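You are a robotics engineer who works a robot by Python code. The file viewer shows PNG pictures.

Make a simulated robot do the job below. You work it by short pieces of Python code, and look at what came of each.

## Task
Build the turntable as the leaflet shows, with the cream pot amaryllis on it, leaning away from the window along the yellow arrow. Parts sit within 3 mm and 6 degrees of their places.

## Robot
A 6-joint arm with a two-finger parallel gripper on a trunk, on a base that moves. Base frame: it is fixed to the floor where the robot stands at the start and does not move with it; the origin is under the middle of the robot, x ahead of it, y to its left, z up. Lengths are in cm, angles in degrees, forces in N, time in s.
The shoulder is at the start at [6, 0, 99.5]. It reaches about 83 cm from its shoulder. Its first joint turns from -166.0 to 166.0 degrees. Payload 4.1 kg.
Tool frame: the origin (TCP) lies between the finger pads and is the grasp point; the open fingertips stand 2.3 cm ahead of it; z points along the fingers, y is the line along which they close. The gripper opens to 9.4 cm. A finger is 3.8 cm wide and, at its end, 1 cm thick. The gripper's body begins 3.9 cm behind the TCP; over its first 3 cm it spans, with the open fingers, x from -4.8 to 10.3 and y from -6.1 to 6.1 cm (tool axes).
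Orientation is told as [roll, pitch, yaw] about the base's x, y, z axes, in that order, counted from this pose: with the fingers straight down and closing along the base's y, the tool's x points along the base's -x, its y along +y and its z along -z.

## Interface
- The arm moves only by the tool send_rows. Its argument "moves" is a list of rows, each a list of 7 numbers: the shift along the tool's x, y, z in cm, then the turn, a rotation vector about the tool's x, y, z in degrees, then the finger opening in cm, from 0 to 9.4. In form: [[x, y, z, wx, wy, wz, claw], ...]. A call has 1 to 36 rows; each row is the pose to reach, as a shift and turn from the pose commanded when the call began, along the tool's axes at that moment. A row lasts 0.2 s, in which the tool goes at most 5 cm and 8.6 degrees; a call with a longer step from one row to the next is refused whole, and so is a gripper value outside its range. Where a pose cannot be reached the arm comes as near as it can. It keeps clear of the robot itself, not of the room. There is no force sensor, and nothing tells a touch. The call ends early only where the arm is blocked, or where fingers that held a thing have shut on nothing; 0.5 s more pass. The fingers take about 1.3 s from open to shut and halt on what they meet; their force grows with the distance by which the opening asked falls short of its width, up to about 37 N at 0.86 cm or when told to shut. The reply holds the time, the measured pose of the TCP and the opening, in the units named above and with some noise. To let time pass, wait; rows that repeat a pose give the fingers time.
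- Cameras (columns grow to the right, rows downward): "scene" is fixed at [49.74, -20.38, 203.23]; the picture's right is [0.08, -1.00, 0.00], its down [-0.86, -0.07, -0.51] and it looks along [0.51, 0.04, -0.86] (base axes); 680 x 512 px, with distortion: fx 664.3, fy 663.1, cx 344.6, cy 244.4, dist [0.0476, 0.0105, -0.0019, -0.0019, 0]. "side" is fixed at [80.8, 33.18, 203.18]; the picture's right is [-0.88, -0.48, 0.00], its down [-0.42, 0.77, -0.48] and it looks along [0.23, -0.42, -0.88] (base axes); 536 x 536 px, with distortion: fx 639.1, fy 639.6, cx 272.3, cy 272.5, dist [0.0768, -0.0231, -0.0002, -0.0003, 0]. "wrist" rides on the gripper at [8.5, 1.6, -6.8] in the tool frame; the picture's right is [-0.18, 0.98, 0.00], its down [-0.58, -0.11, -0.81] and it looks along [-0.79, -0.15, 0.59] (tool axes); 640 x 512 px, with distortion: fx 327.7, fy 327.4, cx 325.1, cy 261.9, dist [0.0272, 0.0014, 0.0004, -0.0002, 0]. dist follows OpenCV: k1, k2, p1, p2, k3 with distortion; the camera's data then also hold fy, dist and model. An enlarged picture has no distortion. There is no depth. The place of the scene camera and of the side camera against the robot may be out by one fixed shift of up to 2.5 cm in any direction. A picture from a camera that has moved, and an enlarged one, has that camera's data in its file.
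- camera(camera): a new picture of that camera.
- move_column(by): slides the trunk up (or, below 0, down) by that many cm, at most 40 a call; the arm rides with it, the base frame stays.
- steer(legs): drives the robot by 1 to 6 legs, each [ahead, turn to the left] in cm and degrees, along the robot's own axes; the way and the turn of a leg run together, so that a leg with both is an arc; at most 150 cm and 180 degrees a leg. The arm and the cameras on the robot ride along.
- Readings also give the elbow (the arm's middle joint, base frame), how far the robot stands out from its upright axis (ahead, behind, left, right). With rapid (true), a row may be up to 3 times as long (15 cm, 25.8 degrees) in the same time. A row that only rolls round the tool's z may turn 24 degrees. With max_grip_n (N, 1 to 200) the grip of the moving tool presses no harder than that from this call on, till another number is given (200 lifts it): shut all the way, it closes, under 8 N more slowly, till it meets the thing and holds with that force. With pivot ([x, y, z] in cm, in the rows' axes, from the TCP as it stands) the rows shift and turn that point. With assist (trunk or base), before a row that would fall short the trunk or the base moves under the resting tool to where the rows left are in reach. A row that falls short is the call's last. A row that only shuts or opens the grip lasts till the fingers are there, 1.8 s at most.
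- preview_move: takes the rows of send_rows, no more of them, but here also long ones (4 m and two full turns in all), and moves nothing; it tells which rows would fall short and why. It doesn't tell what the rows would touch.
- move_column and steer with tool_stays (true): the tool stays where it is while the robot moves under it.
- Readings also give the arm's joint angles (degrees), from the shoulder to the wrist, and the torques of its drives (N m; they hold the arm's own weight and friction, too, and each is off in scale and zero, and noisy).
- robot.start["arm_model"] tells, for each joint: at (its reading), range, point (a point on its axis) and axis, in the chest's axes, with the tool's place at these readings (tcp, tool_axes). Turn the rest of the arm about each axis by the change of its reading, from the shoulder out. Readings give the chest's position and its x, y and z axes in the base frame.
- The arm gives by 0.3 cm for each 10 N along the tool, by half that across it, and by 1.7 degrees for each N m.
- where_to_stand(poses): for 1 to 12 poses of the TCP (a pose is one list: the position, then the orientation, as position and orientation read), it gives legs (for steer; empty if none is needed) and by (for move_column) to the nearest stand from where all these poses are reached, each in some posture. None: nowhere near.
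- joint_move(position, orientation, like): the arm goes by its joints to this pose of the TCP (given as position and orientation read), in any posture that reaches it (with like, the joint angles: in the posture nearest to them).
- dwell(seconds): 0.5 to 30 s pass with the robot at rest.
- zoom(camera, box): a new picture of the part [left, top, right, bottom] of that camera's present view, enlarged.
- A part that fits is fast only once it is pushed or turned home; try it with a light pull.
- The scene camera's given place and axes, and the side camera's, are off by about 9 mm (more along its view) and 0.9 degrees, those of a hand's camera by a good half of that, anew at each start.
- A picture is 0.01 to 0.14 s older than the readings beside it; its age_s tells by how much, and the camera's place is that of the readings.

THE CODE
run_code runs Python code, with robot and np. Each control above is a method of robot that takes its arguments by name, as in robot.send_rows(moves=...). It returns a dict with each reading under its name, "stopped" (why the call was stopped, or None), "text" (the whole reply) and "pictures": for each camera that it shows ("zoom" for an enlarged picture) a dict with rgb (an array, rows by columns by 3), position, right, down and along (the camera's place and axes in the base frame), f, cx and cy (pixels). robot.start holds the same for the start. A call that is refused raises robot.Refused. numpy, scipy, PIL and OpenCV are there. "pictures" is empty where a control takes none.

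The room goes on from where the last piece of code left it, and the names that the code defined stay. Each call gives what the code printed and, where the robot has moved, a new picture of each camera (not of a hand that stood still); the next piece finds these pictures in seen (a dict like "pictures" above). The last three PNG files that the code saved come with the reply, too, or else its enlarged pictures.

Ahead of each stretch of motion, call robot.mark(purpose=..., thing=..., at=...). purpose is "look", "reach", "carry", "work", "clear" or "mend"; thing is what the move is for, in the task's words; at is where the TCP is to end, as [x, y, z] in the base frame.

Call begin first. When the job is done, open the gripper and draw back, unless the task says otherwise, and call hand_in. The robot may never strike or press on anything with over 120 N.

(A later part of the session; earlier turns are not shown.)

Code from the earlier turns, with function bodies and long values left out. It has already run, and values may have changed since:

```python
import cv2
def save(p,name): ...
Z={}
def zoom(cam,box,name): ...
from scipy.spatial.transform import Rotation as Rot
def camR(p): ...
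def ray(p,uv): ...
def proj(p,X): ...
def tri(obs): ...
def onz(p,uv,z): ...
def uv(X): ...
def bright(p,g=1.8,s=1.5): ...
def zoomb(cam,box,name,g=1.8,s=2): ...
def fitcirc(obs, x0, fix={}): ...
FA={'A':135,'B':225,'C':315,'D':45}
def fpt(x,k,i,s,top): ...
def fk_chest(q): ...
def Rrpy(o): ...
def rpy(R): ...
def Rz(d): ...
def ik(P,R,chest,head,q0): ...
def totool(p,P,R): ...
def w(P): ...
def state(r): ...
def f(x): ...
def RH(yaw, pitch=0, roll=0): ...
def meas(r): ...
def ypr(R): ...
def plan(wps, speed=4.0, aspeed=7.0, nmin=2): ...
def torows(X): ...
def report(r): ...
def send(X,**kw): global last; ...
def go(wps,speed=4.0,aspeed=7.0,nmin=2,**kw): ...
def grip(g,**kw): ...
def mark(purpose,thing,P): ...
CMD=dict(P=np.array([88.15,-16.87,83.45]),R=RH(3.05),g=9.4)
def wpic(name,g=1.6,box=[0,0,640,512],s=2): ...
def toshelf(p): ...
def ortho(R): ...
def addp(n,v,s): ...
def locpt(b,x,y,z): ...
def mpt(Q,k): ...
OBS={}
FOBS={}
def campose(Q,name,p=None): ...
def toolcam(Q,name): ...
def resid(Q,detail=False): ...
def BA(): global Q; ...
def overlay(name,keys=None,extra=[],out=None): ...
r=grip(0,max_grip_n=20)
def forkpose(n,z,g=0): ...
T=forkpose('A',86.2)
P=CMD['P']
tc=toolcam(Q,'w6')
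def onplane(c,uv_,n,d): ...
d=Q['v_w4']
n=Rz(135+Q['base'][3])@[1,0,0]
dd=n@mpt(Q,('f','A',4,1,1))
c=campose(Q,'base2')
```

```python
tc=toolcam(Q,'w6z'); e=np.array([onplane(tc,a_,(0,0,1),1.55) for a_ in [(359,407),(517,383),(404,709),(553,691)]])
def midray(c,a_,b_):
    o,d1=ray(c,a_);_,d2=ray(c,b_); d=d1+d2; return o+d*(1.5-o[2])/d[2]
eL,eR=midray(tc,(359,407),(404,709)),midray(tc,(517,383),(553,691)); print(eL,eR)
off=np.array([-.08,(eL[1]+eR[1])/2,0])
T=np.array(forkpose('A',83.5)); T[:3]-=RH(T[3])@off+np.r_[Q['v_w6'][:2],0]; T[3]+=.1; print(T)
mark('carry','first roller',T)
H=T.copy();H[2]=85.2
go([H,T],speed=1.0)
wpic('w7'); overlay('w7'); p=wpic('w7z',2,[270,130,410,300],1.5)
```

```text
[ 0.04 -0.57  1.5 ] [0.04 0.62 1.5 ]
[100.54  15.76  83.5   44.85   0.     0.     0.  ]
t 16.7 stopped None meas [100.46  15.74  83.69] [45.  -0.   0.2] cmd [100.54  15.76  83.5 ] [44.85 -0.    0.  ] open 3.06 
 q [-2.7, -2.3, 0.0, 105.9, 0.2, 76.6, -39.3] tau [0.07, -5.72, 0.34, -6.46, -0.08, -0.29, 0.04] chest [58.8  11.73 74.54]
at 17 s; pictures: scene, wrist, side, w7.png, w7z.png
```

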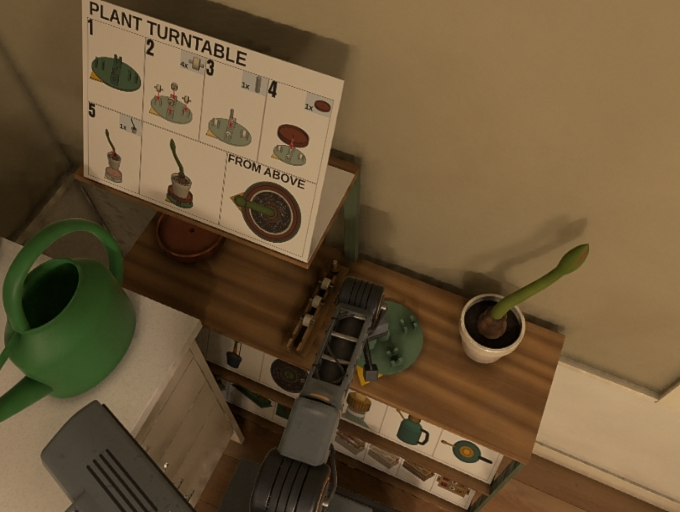

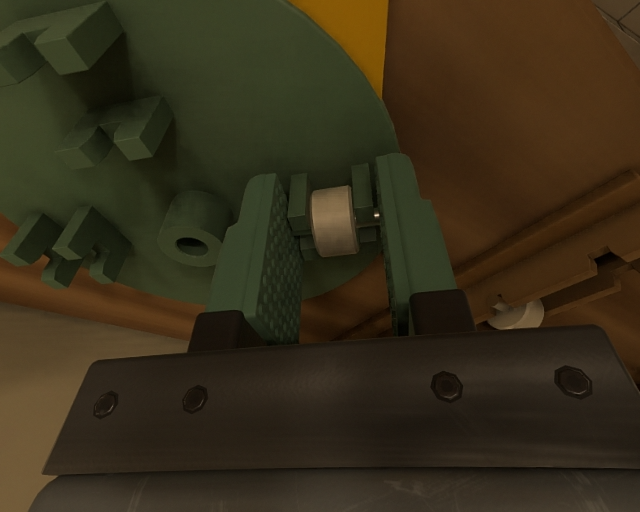

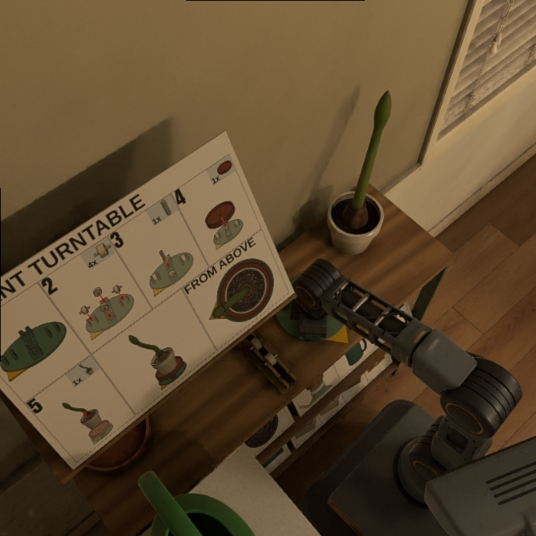

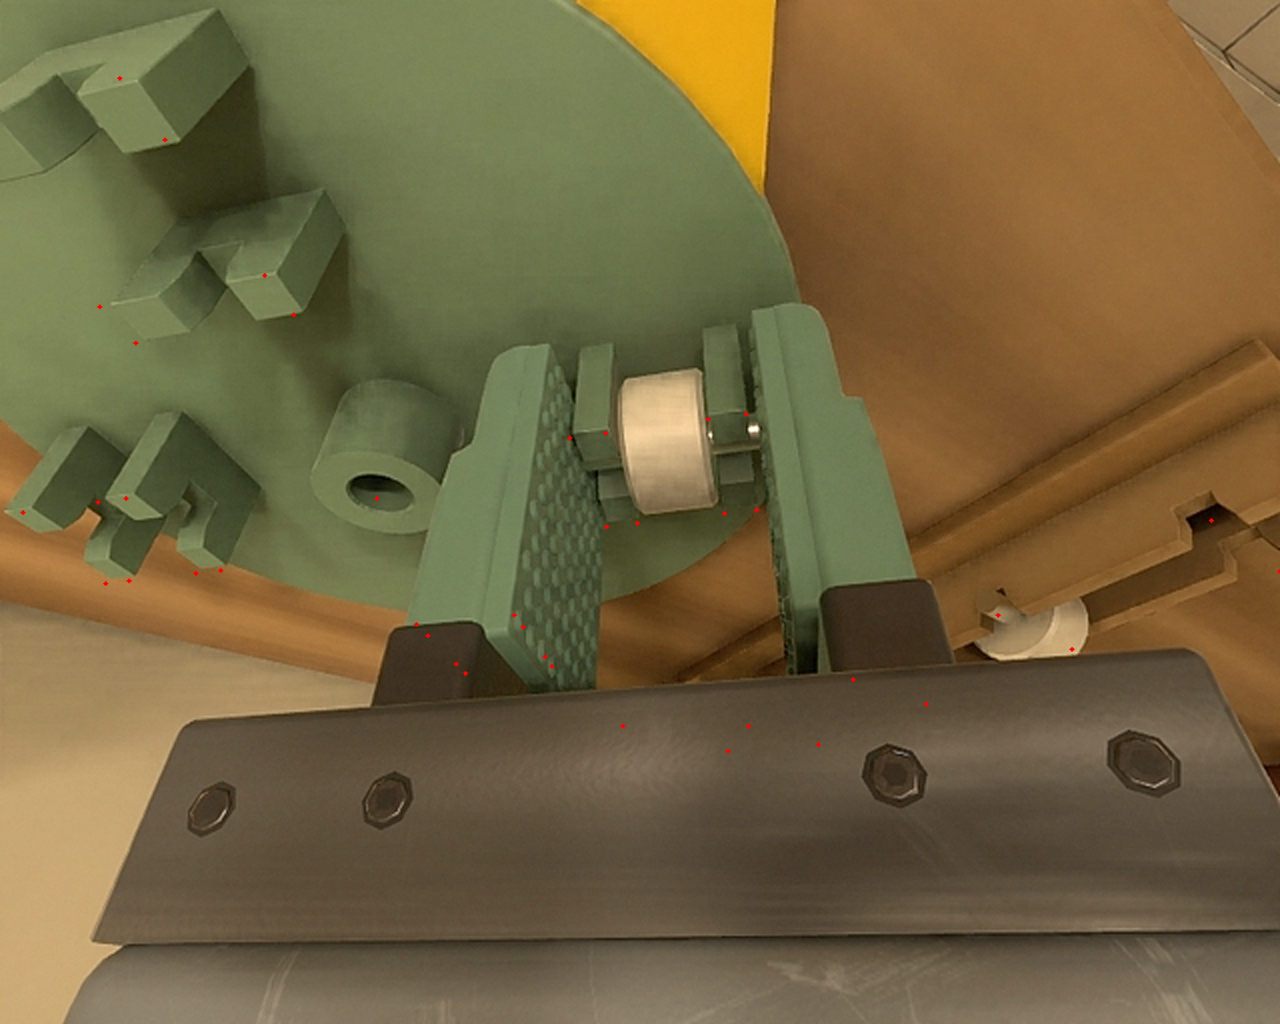

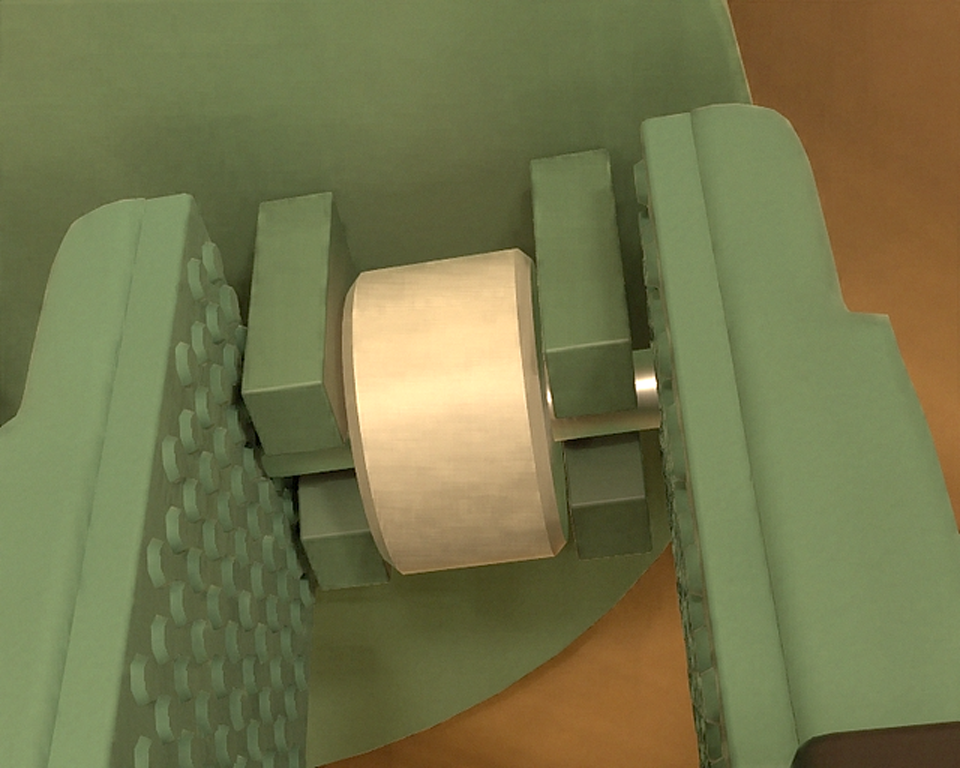

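```python
p=wpic('w7b',2.5,[0,0,200,180],2)
p=wpic('w7c',2.5,[0,170,240,310],2)
```

```text
at 17 s; pictures: w7b.png, w7c.png
```

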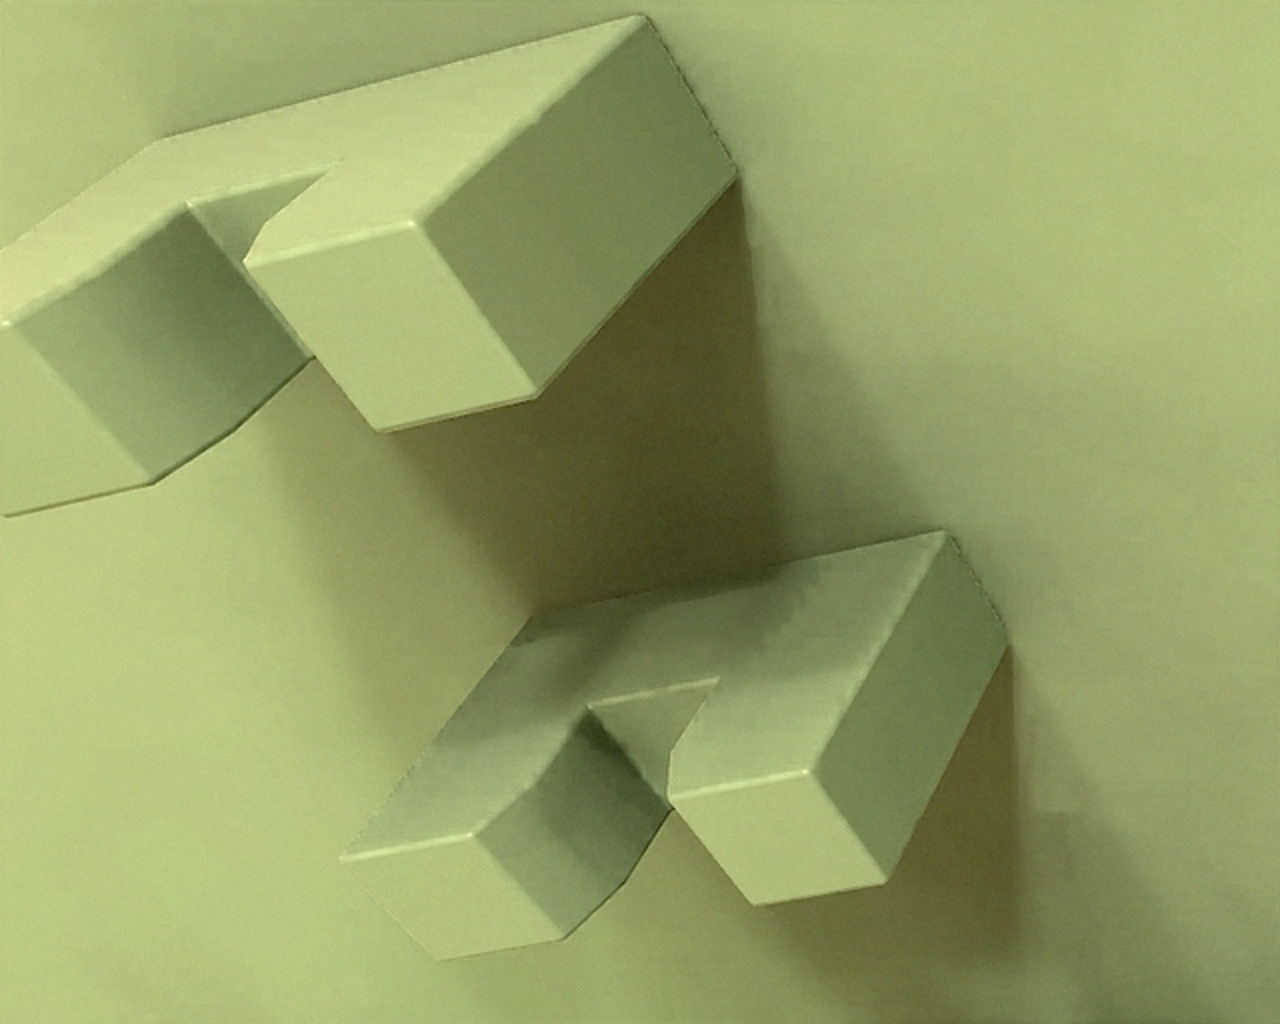

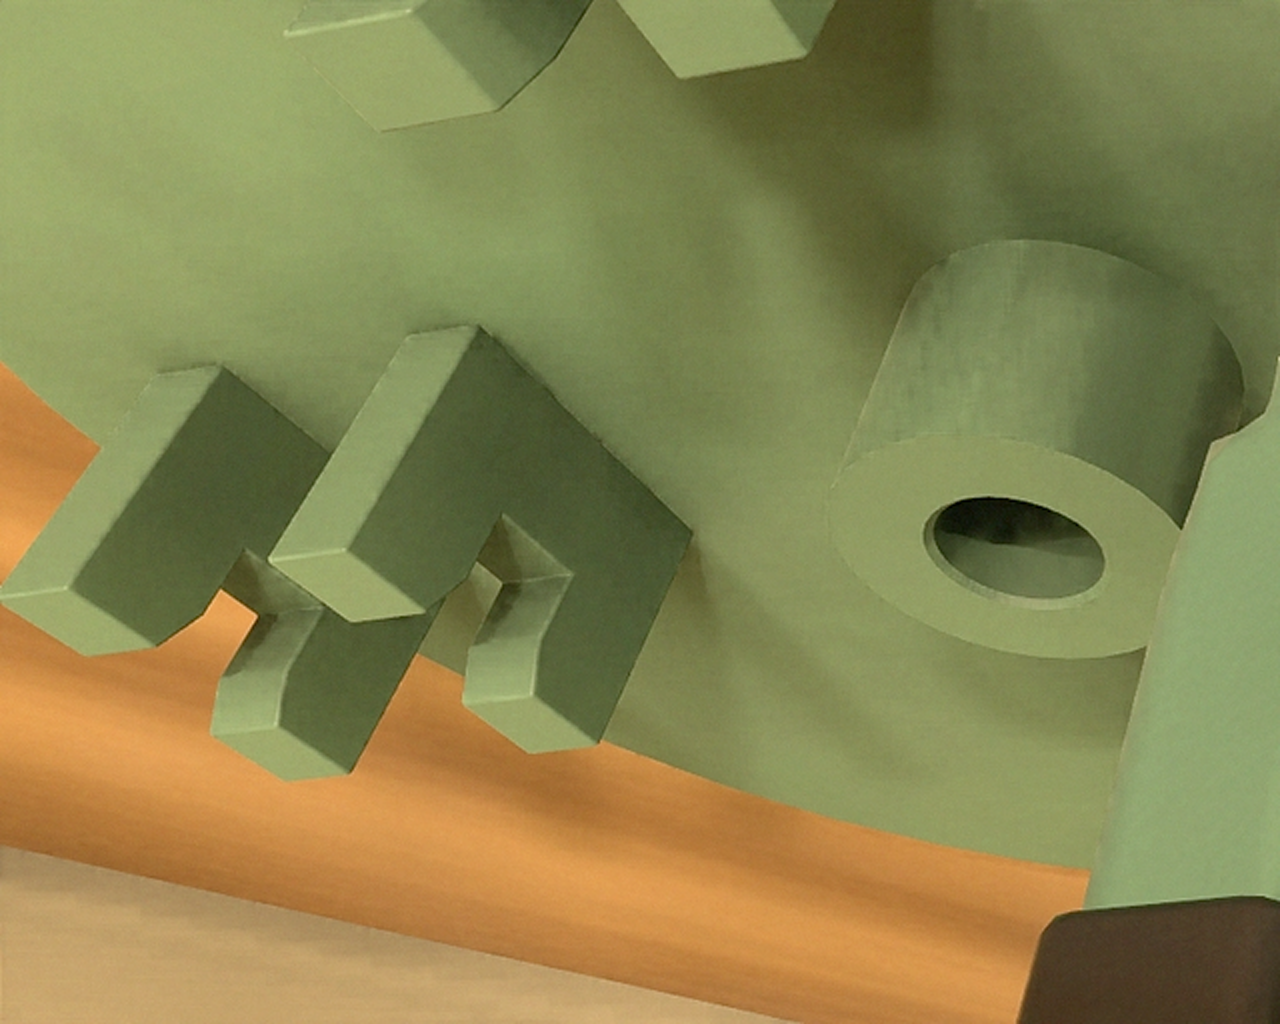

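```python
def F(l): return [(('f',)+o[:4],o[4:]) for o in l]
for n_ in('w7b','w7c','w7z'): Z[n_]['view']='w7'
addp('v_w7',[0,0,.17,0,0,0],[.06,.06,.1,.15,.15,.15])
OBS['w7']=F([('B',4,-1,1,137,76),('B',3,-1,1,179,139),('B',4,-1,0,219,9),('B',3,-1,0,250,64),('B',2,-1,1,275,272),('B',1,-1,1,302,312),('B',2,-1,0,324,188),('B',2,1,1,111,303),('B',1,1,1,146,339),('A',1,1,1,574,434),('A',2,1,1,610,429),('A',3,1,1,710,414),('A',4,1,1,748,409),('A',1,1,0,581,348),('A',2,1,0,613,343),('A',3,1,0,703,329),('A',4,1,0,737,323)])+[(('hub',),(381,492))]
OBS['w7c']=F([('C',1,-1,1,348,550),('C',2,-1,1,268,559),('C',3,-1,1,71,589),('C',1,-1,0,479,325),('C',2,-1,0,407,336),('C',3,-1,0,222,364),('C',1,1,0,693,532),('C',1,1,1,599,744),('C',2,1,1,529,754),('C',3,1,1,351,773),('C',4,1,1,286,781)])
BA()
c=campose(Q,'w7b'); n=Rz(225+Q['base'][3])@[1,0,0]; dd=n@mpt(Q,('f','B',2,1,1))
print('slot',[onplane(c,a_,n,dd) for a_ in [(588,706),(719,679),(810,770),(947,531)]])
c=campose(Q,'w7z'); n=Rz(135+Q['base'][3])@[1,0,0]; cA=np.array(forkpose('A',82)[:3])
for nm,a_,b_,y in [('L',(358,273),(404,575),-.57),('R',(517,249),(553,557),.62)]:
    o,d1=ray(c,a_);_,d2=ray(c,b_); t=np.cross([0,0,1],n)
    e1=np.array([d1@t,d1[2]]);e2=np.array([d2@t,d2[2]]);e1/=np.linalg.norm(e1);e2/=np.linalg.norm(e2);m=(e1+e2)/np.linalg.norm(e1+e2)
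    L=((cA-o)@t)/m[0]; print(nm,'z centre',o[2]+L*m[1],'radius',L*np.sqrt(1-(m@e1)**2))
```

```text
wc_t [-0.24 -0.26  0.39]; wc_r [0.19 0.48 0.61]; wf [0.]; sh [-0.17  0.31  1.33]; scene_t [ 0.02 -0.23 -0.15]; scene_r [ 0.42 -0.11 -0.17]; side_t [ 0.03  0.04 -0.11]; side_r [-0.13 -0.06 -0.  ]; base [104.38  12.    82.67  -0.24]; fork [4.01 4.6  6.17 6.74 1.18 2.06]; hubz [-0.34]; rack [96.3  27.02 82.2  -0.18]; rk [ 4.49  1.59  0.19 -1.59 -2.3  19.55  2.66 -2.08  0.8   1.37]; tipn [1.85 0.11 2.26]; tipf [-1.83  0.08  2.27]; root [ 1.9   0.14 -2.97]; step [1.84 1.35 0.09]; rooto [ 1.84  1.39 -2.66]; shBR [119.46 -21.47  79.66]; arR [96.98  9.08 80.28]; arL [96.97 14.97 80.39]; v_w1 [ 0.02  0.   -0.01  0.   -0.02  0.  ]; v_w3 [ 0.04  0.01 -0.01 -0.04  0.09  0.12]; v_w4 [-0.06  0.06 -0.02  0.15  0.04 -0.05]; v_w6 [ 0.02 -0.01  0.05 -0.08 -0.06 -0.2 ]; v_w7 [-0.02 -0.04  0.18  0.15  0.01  0.07]; 
{'base1': (1.3, 3.1), 'base2': (0.7, 1.7), 'rack1': (1.0, 3.0), 'rack_sd': (0.9, 1.8), 'pot2': (0.1, 0.2), 'pot_sc': (1.0, 1.2), 'w1': (1.0, 1.5), 'w3': (0.9, 2.0), 'w4': (1.0, 3.2), 'w6': (1.1, 3.0), 'w7': (0.9, 2.9), 'w7c': (1.3, 3.8), 'Fw0full': (2.4, 8.6), 'Fw3': (1.5, 4.4), 'Fw6': (1.2, 2.8)}
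slot [array([101.36,   8.52,  81.72]), array([100.86,   9.02,  81.71]), array([100.26,   9.62,  82.7 ]), array([100.27,   9.61,  80.64])]
L z centre 82.04145207854813 radius 1.1869089446214776
R z centre 82.03565217621963 radius 1.185796031899289
at 17 s; pictures: none, as the robot has not moved
```

```python
def hop(T,zt,g,speed=3,zv=None):
    P=CMD['P'];a=ypr(CMD['R']); T=np.array(T,float)
    return [[P[0],P[1],zt-.8,*a,g],[P[0],P[1],zt,*a,g],[T[0],T[1],zt,*T[3:6],g],[T[0],T[1],zt-.8,*T[3:6],g],[*T[:6],g]]
def rollerpose(i,g=4.5):
    c=locpt(Q['rack'],Q['rk'][0]*(i-1)-.05,0,0); return [c[0],c[1],83.75,Q['rack'][3],0,0,g]
mark('clear','first roller',CMD['P']); grip(4.5)
T=rollerpose(2); mark('reach','second roller',T)
X=plan(hop(T,87.1,4.5),3); print(X)
send(X)
wpic('w8'); overlay('w8')
```

```text
t 17.4 stopped None meas [100.56  15.84  83.43] [45.  -0.   0.3] cmd [100.54  15.76  83.5 ] [44.85 -0.    0.  ] open 4.55 
 q [-2.7, -2.1, 0.0, 106.2, 0.2, 76.1, -39.2] tau [0.14, -8.88, 0.33, -7.78, 0.04, 0.05, -0.02] chest [58.83 11.73 74.51]
[[100.54  15.76  84.44  44.85   0.     0.     4.5 ]
 [100.54  15.76  86.33  44.85   0.     0.     4.5 ]
 [100.57  17.18  87.    39.14   0.     0.     4.5 ]
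 [100.6   18.83  87.07  32.54   0.     0.     4.5 ]
 [100.63  20.48  87.1   25.93   0.     0.     4.5 ]
 [100.66  22.13  87.1   19.32   0.     0.     4.5 ]
 [100.69  23.78  87.08  12.72   0.     0.     4.5 ]
 [100.72  25.43  87.01   6.11   0.     0.     4.5 ]
 [100.74  27.    86.58  -0.18   0.     0.     4.5 ]
 [100.74  27.    84.69  -0.18   0.     0.     4.5 ]
 [100.74  27.    83.75  -0.18   0.     0.     4.5 ]]
t 20.1 stopped None meas [100.72  26.89  83.79] [ 0.1 -0.3 -0.2] cmd [100.74  27.    83.75] [-0.18 -0.    0.  ] open 4.55 
 q [-19.5, 3.1, 0.0, 99.6, -0.1, 77.6, 22.6] tau [0.02, -9.96, 0.32, -7.35, 0.06, -0.02, -0.03] chest [58.83 11.73 74.52]
at 20 s; pictures: scene, wrist, side, w8.png
```

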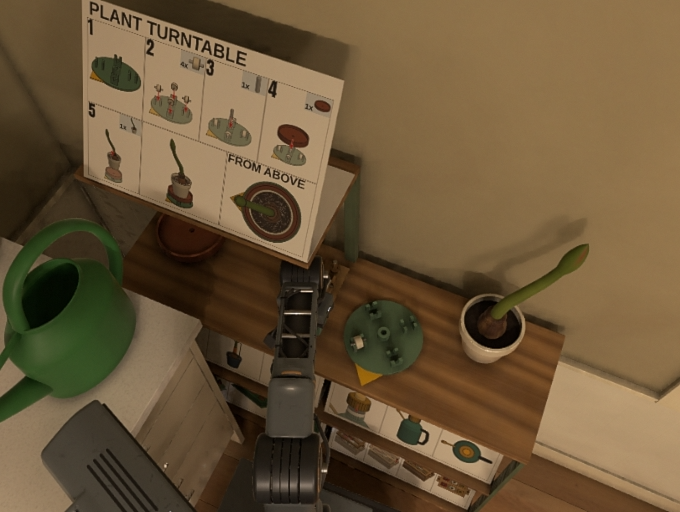

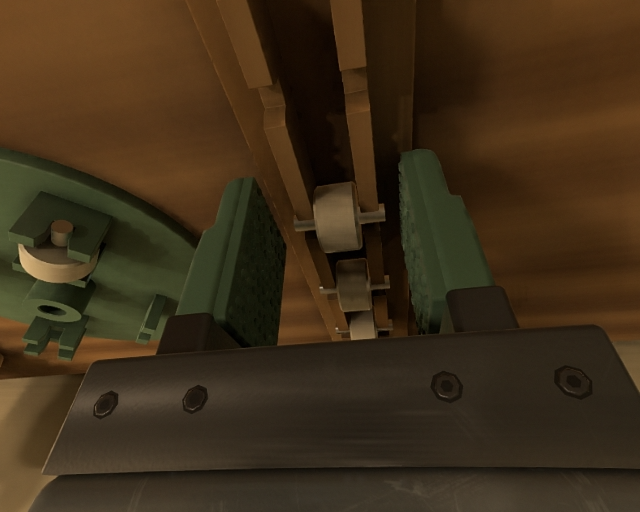

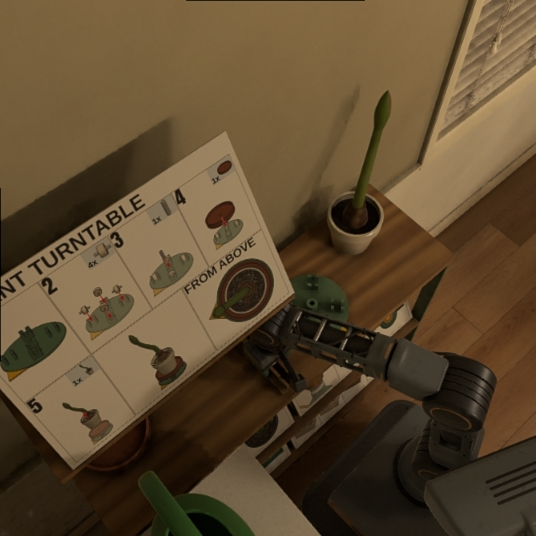

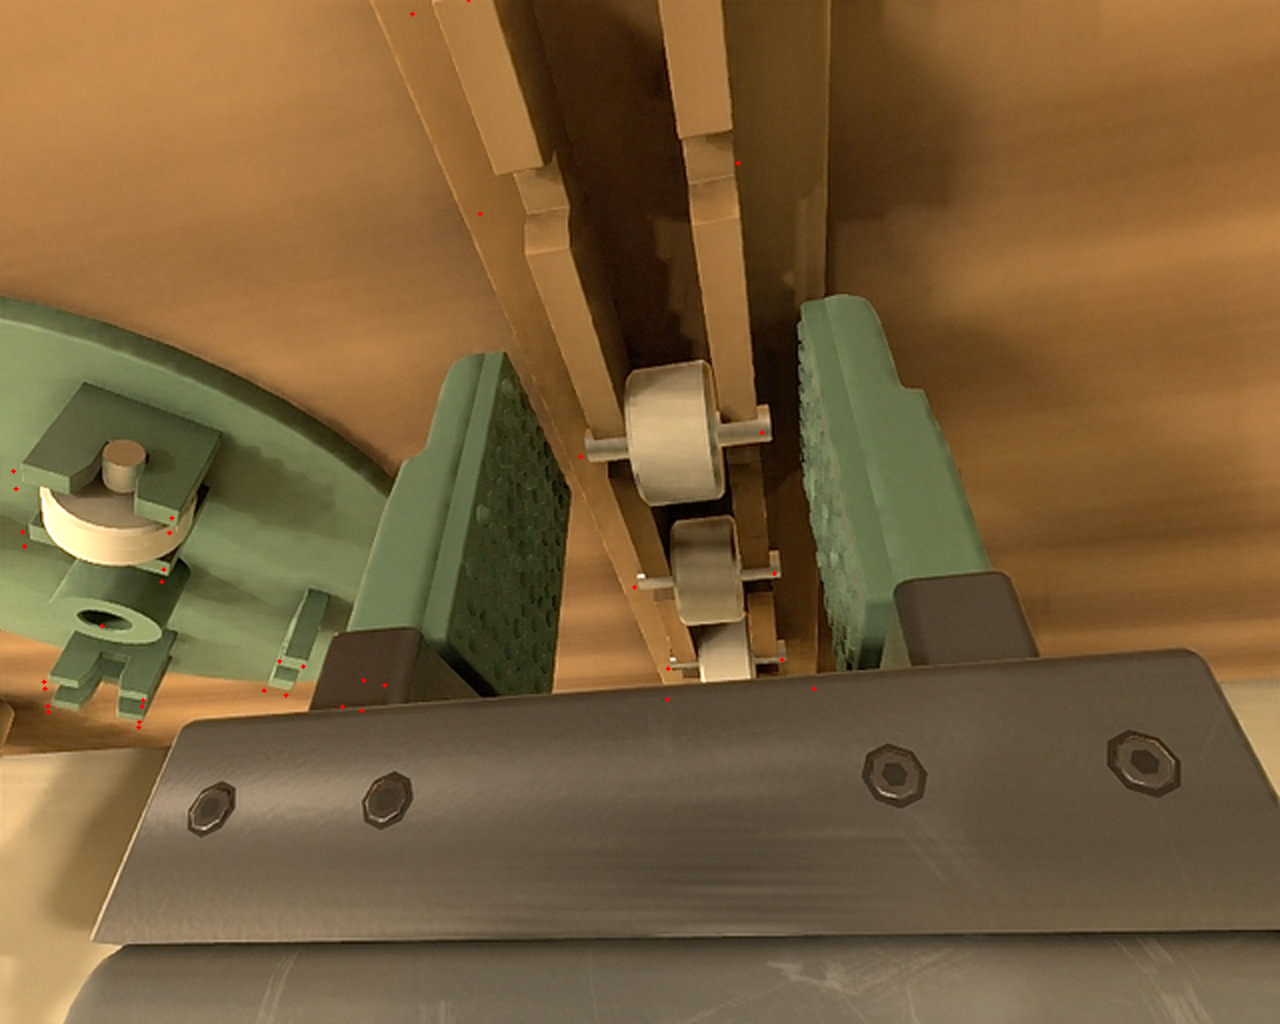

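```python
def carry_roller(n,thing,name):
    r=grip(0,max_grip_n=20); assert 2.7<r['opening']<3.5
    T=np.array(forkpose(n,86.1)); mark('carry',thing,T); P=CMD['P']; a=ypr(CMD['R'])
    d=P[:2]-T[:2]; d=d/np.linalg.norm(d)
    go([[P[0],P[1],86.3,*a,0],[P[0],P[1],87.1,*a,0],[T[0]+d[0],T[1]+d[1],87.1,T[3]*.95,0,0,0],T],speed=3)
    wpic(name); overlay(name)
carry_roller('B','second roller','w9')
p=wpic('w9z',2,[270,100,410,270],1.5); p['view']='w9'
```

```text
t 21.4 stopped None meas [100.72  26.91  83.76] [ 0.1 -0.2 -0.2] cmd [100.74  27.    83.75] [-0.18 -0.    0.  ] open 3.04 
 q [-19.5, 3.1, 0.0, 99.6, -0.2, 77.5, 22.7] tau [-0.17, -9.31, 0.48, -7.72, 0.0, 0.08, 0.04] chest [58.83 11.73 74.52]
t 23.9 stopped None meas [100.74   8.16  86.01] [-44.9  -0.2  -0. ] cmd [100.56   8.21  86.1 ] [-45.24  -0.     0.  ] open 3.04 
 q [9.4, -2.2, 0.0, 101.9, 0.2, 80.5, 38.6] tau [0.75, -8.74, 0.17, -7.35, -0.03, -0.02, -0.08] chest [58.83 11.74 74.52]
at 24 s; pictures: scene, wrist, side, w9.png, w9z.png
```

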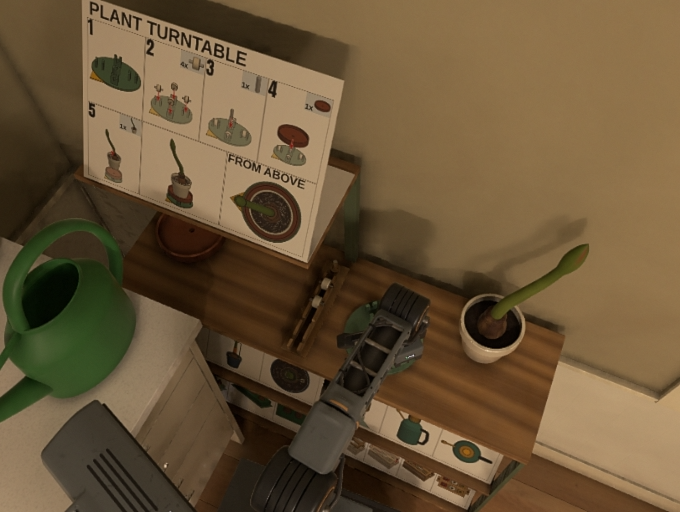

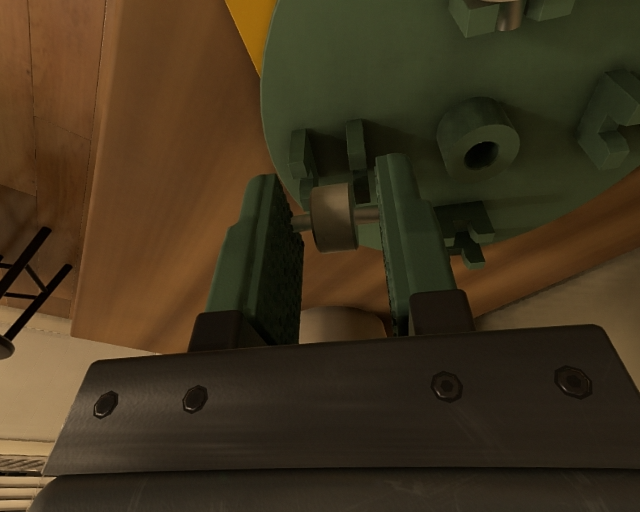

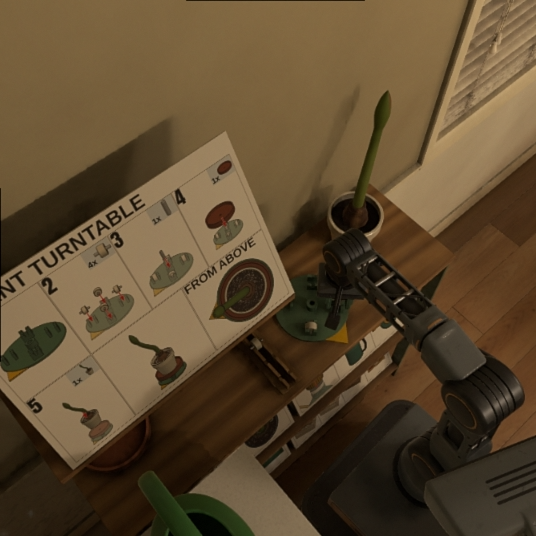

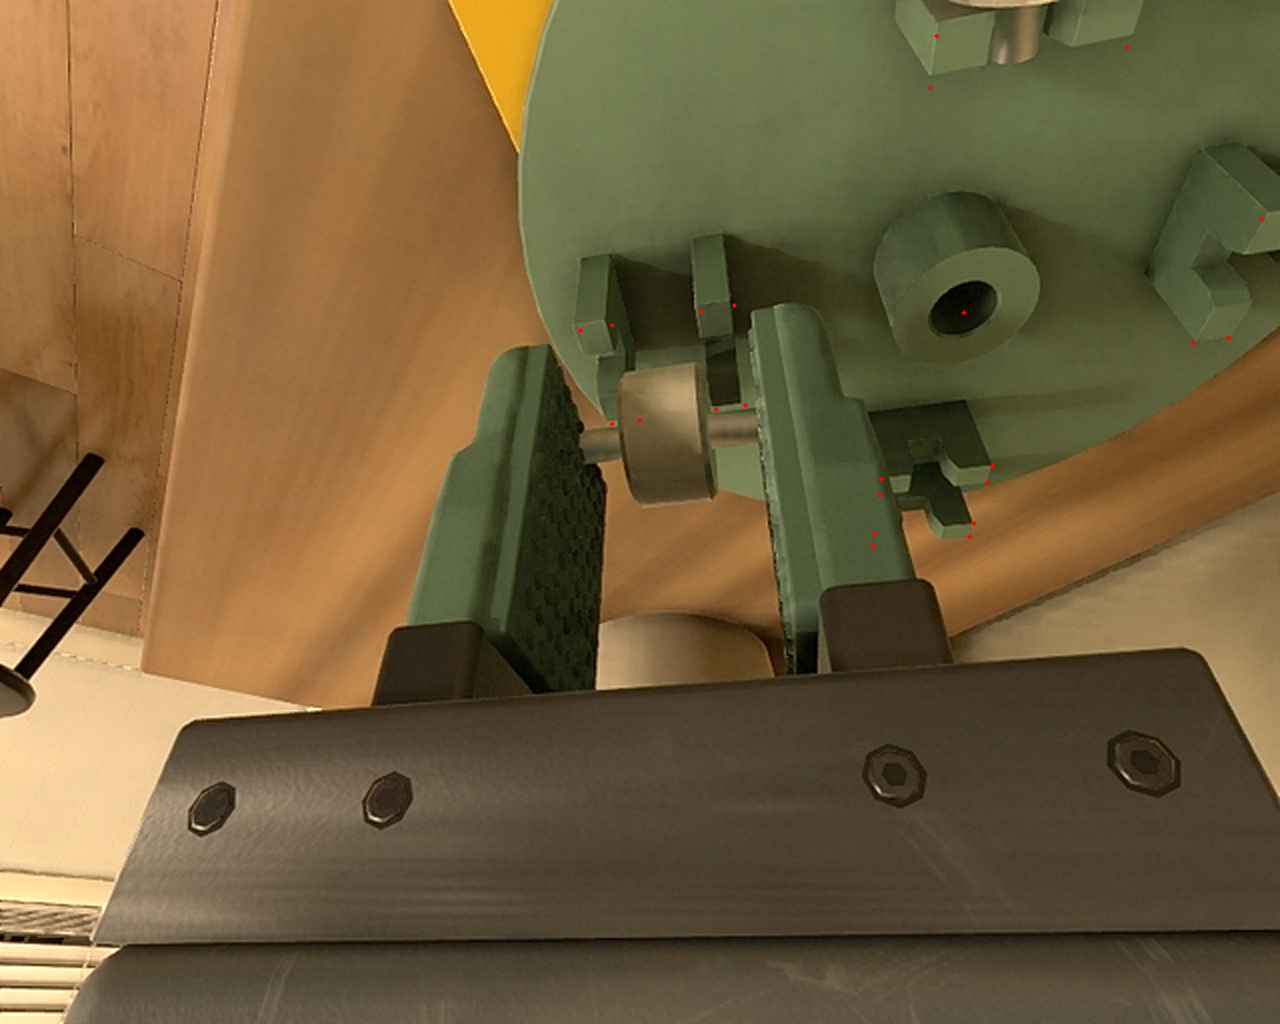

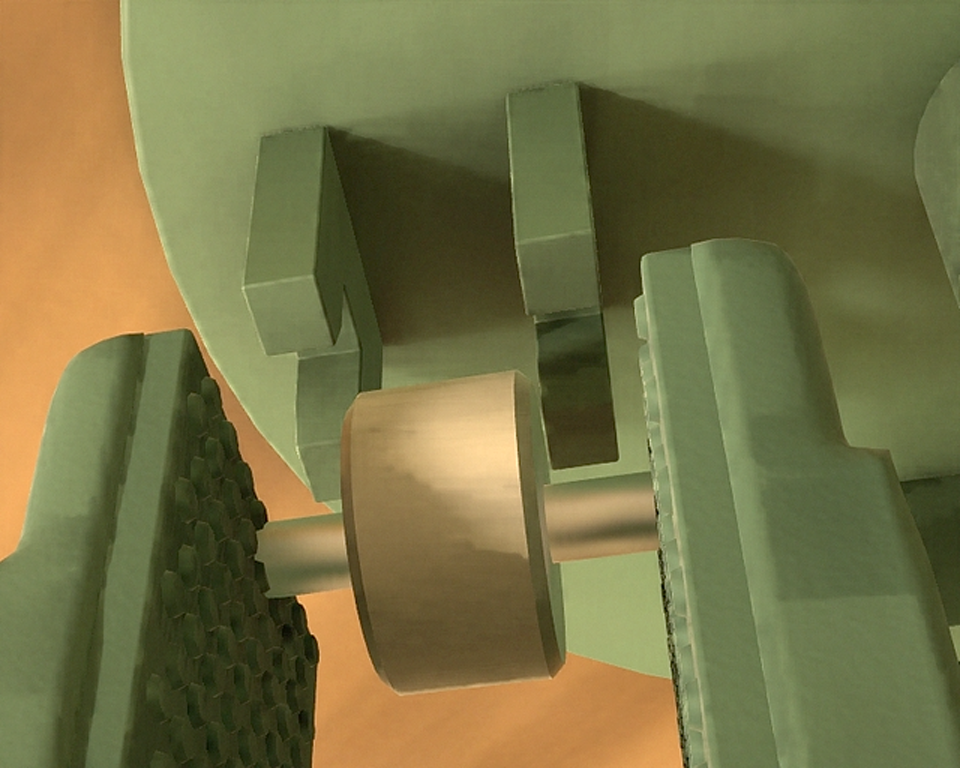

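```python
import io,contextlib
def BAq(show=()):
    b=io.StringIO()
    with contextlib.redirect_stdout(b): BA()
    rs=resid(Q,True)
    print({k:Q[k] for k in('wc_t','wc_r','base','rack')}); 
    for k in show: print(k,Q.get('v_'+k),'res',np.abs(rs[k]).max().round(1) if k in rs else '')
OBS['w8']=F([('A',4,1,0,85,382),('A',4,-1,0,222,432),('A',4,1,1,21,462),('A',4,-1,1,179,513)])+[(('hub',),(104,619)),(('ax',2,1),(770,423)),(('ax',2,-1),(587,447)),(('ax',3,1),(779,565)),(('ax',3,-1),(639,582)),(('ax',4,1),(784,653)),(('ax',4,-1),(671,663))]
OBS['w9']=F([('A',1,1,1,932,75),('A',2,1,1,939,21),('A',1,-1,1,1135,35),('C',1,1,1,992,465),('C',4,1,1,967,537),('D',1,-1,1,1197,342),('D',2,-1,1,1232,337)])+[(('hub',),(964,308)),(('free','shBR'),(141,671))]
OBS['w9z']=F([('B',4,-1,1,243,287),('B',3,-1,1,315,276),('B',2,-1,1,517,241),('B',1,-1,1,593,230),('B',4,-1,0,263,134),('B',3,-1,0,326,125),('B',2,-1,0,508,93),('B',1,-1,0,578,81)])
BAq(['w8','w9','w9z'])
def roller_in_tool(name,pts):
    tc=toolcam(Q,name); out=[]
    for a_,b_ in ((pts[0],pts[2]),(pts[1],pts[3])):
        o,d1=ray(tc,a_);_,d2=ray(tc,b_); d1=d1/np.linalg.norm(d1[[0,2]]); d2=d2/np.linalg.norm(d2[[0,2]]); m=d1+d2; m/=np.linalg.norm(m[[0,2]])
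        out.append(o+m*1.186/np.sqrt(1-(m[[0,2]]@d1[[0,2]])**2))
    c=np.mean(out,0); c2=o+(c-o)*(1.65-o[2])/(c[2]-o[2]); print('roller in tool',c,c2); return (c+c2)/2
roller_in_tool('w6z',[(359,407),(517,383),(404,709),(553,691)])
def seat_roller(n,thing,view,pts,name):
    off=roller_in_tool(view+'z',pts); dv=Q['v_'+view]
    T=np.array(forkpose(n,82.04)); T[:3]-=RH(T[3])@off+np.r_[dv[:2],0]; T[3]-=dv[5]; T[2]-=.08; print(T)
    assert np.linalg.norm(T[:2]-CMD['P'][:2])<.4 and abs(T[2]-83.62)<.2
    mark('carry',thing,T); H=T.copy();H[2]=85.4
    go([H,T],speed=1.0)
    p=wpic(name,2,[220,90,460,330],1.5)
seat_roller('B','second roller','w9',[(358,394),(514,370),(400,696),(551,678)],'w10')
```

```text
{'wc_t': array([-0.3 , -0.27,  0.42]), 'wc_r': array([0.18, 0.47, 0.59]), 'base': array([104.36,  12.04,  82.68,  -0.31]), 'rack': array([96.31, 27.06, 82.19, -0.24])}
w8 [ 0.   -0.09  0.14  0.05  0.04  0.05] res 2.9
w9 [ 0.14 -0.03 -0.1  -0.31 -0.06  0.23] res 499.3
w9z None res 1.6
roller in tool [-0.16  0.01  1.67] [-0.13  0.01  1.65]
roller in tool [-0.11 -0.01  1.77] [0.01 0.01 1.65]
[100.36   8.32  83.67 -45.54   0.     0.     0.  ]
t 25.2 stopped None meas [100.48   8.36  83.78] [-45.3  -0.    0. ] cmd [100.36   8.32  83.67] [-45.54  -0.     0.  ] open 3.04 
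 q [9.1, -2.6, 0.0, 106.0, 0.0, 76.6, 39.4] tau [-1.18, -7.83, 0.41, -6.52, 0.39, 0.41, 0.0] chest [58.84 11.72 74.53]
at 25 s; pictures: scene, wrist, side, w10.png
```

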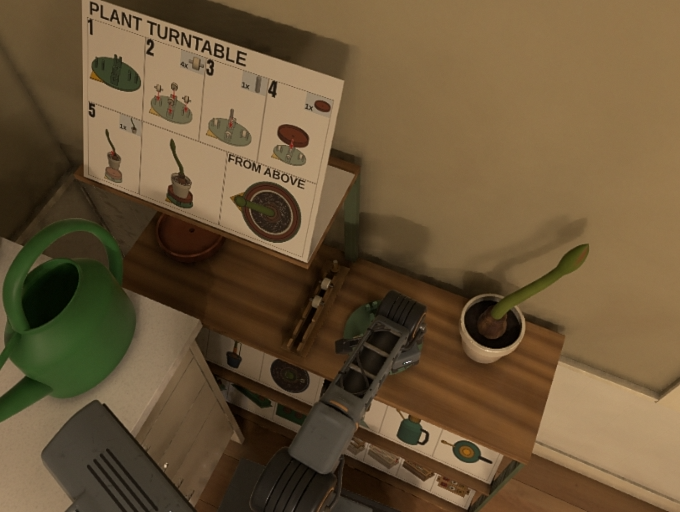

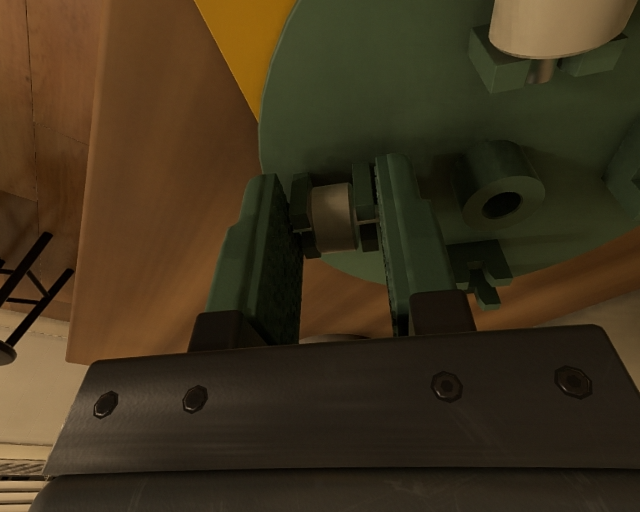

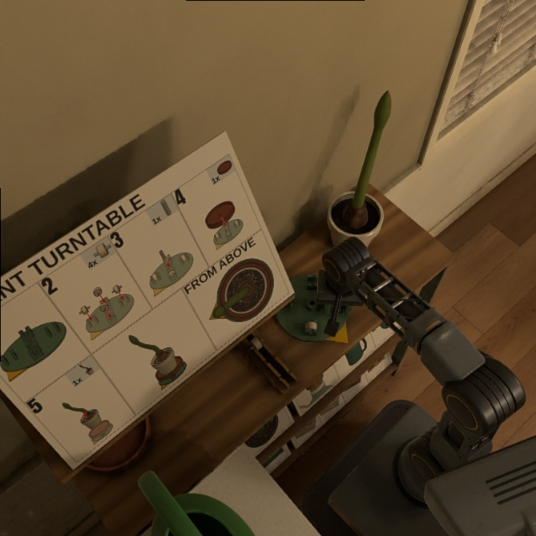

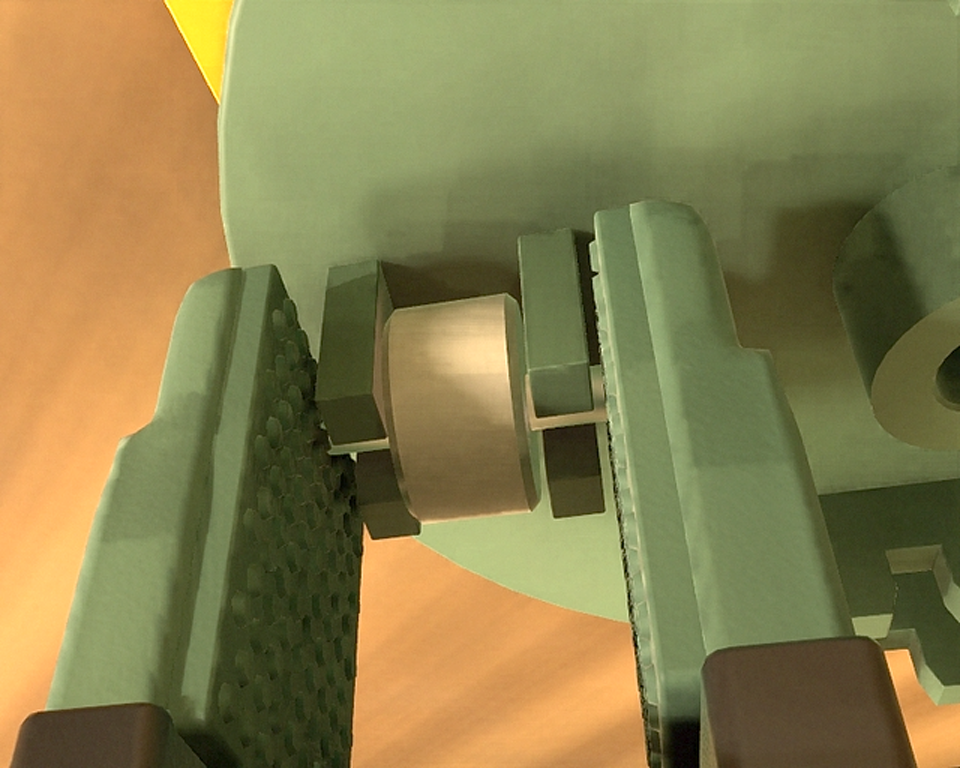

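```python
OBS['w9']=OBS['w9'][:-1]; BAq(['w8','w9','w9z'])
mark('clear','second roller',CMD['P']); grip(4.5)
T=rollerpose(3); T[1]+=.05; T[2]=83.7; mark('reach','third roller',T)
go(hop(T,87.1,4.5),3)
wpic('w11'); overlay('w11')
```

```text
{'wc_t': array([-0.29, -0.26,  0.41]), 'wc_r': array([0.2 , 0.49, 0.62]), 'base': array([104.36,  12.03,  82.67,  -0.37]), 'rack': array([96.32, 27.07, 82.18, -0.27])}
w8 [ 0.   -0.09  0.13  0.06  0.03  0.04] res 2.6
w9 [ 0.13 -0.04 -0.11 -0.12  0.03  0.17] res 1.1
w9z None res 2.1
t 25.9 stopped None meas [100.38   8.36  83.71] [-45.3  -0.    0. ] cmd [100.36   8.32  83.67] [-45.54  -0.     0.  ] open 4.56 
 q [8.9, -2.6, 0.0, 106.2, 0.0, 76.4, 39.6] tau [0.32, -8.37, 0.56, -7.68, 0.15, 0.09, -0.07] chest [58.83 11.73 74.52]
t 28.6 stopped None meas [105.09  27.09  83.71] [-0.1 -0.1 -0.2] cmd [105.24  27.07  83.7 ] [-0.27 -0.    0.  ] open 4.56 
 q [-17.3, 10.7, 0.0, 90.5, 0.0, 78.9, 20.6] tau [0.56, -11.36, 0.43, -7.56, 0.08, -0.02, -0.05] chest [58.83 11.73 74.52]
at 29 s; pictures: scene, wrist, side, w11.png
```

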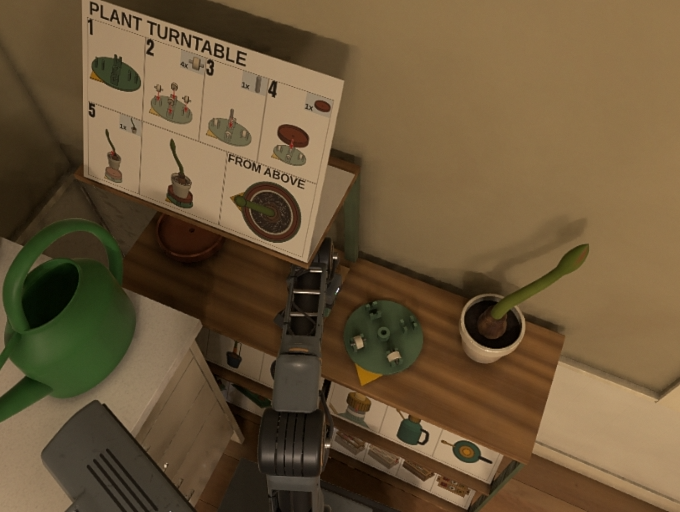

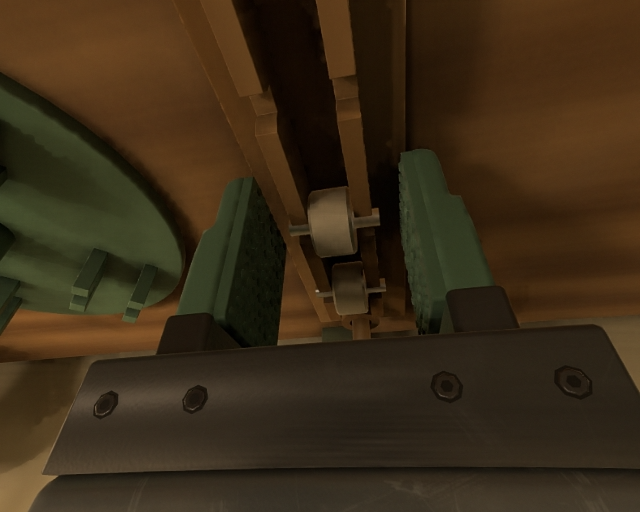

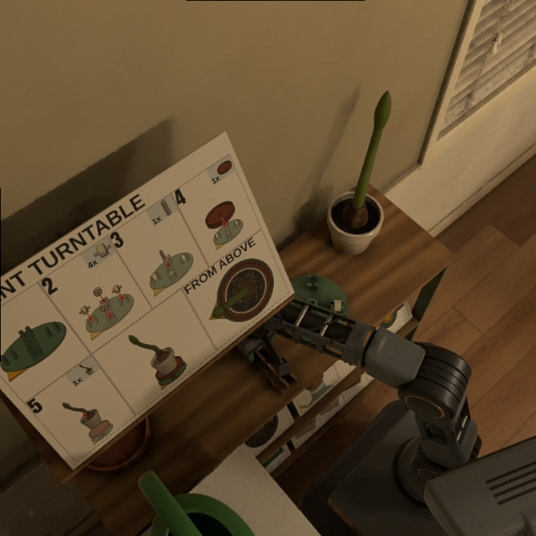

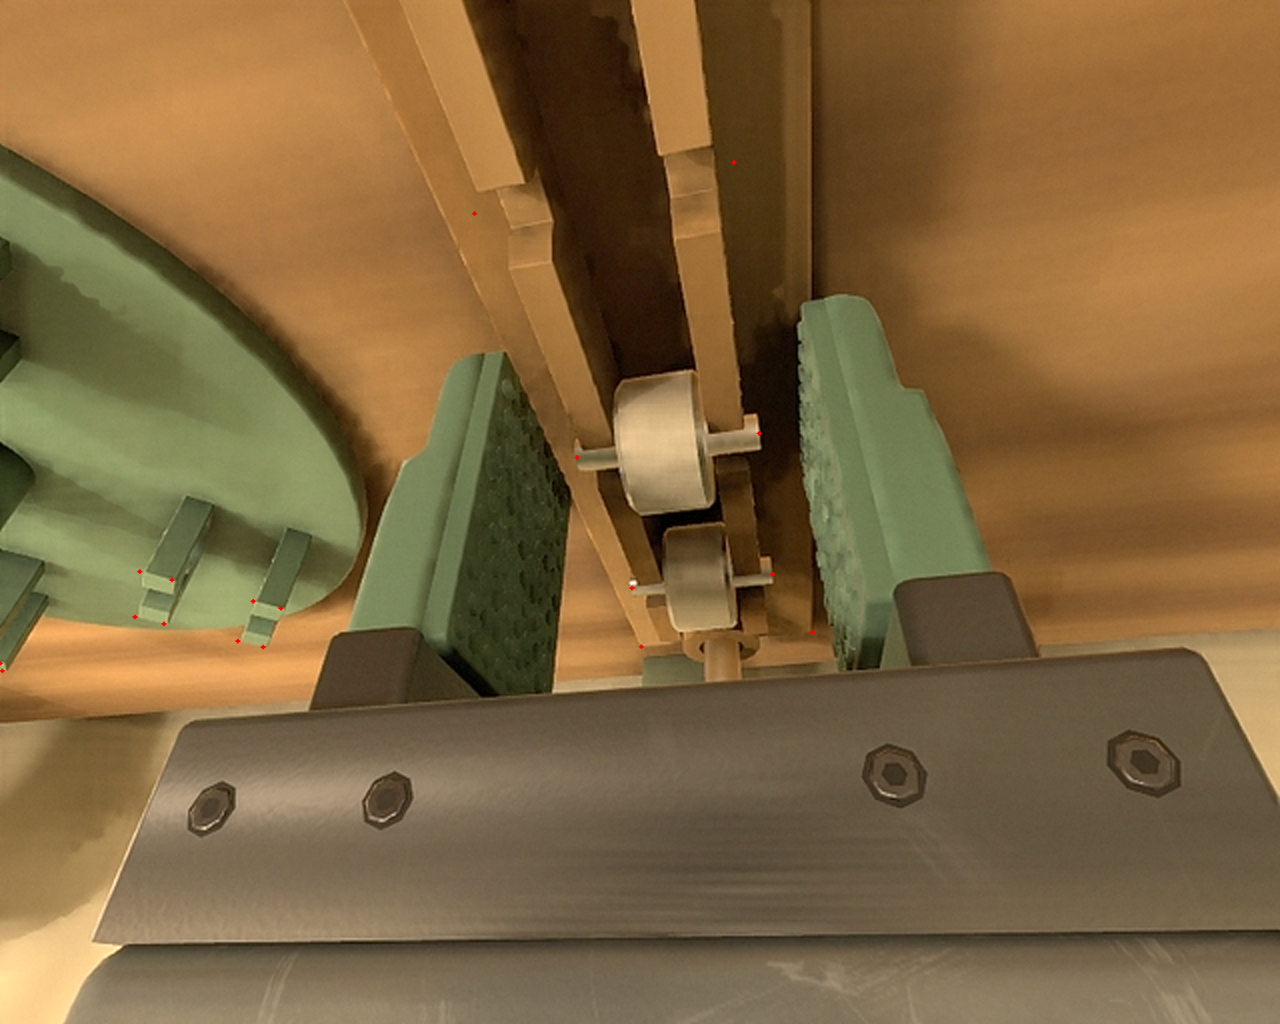

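```python
carry_roller('C','third roller','w12')
p=wpic('w12z',2,[270,100,410,270],1.5); p['view']='w12'
```

```text
t 29.8 stopped None meas [105.18  27.13  83.98] [-0.1 -0.1 -0.2] cmd [105.24  27.07  83.7 ] [-0.27 -0.    0.  ] open 3.01 
 q [-17.4, 10.7, 0.0, 90.4, 0.0, 79.0, 20.6] tau [-0.01, -11.59, 0.49, -7.58, 0.15, 0.08, 0.02] chest [58.83 11.73 74.52]
t 32.3 stopped None meas [108.06   8.21  85.88] [44.8  0.2 -0.2] cmd [108.14   8.2   86.1 ] [44.63 -0.    0.  ] open 3.01 
 q [8.0, 11.0, 0.0, 86.3, -0.1, 82.5, -49.7] tau [-0.47, -11.8, 0.28, -7.46, -0.03, -0.03, 0.04] chest [58.83 11.73 74.52]
at 32 s; pictures: scene, wrist, side, w12.png, w12z.png
```

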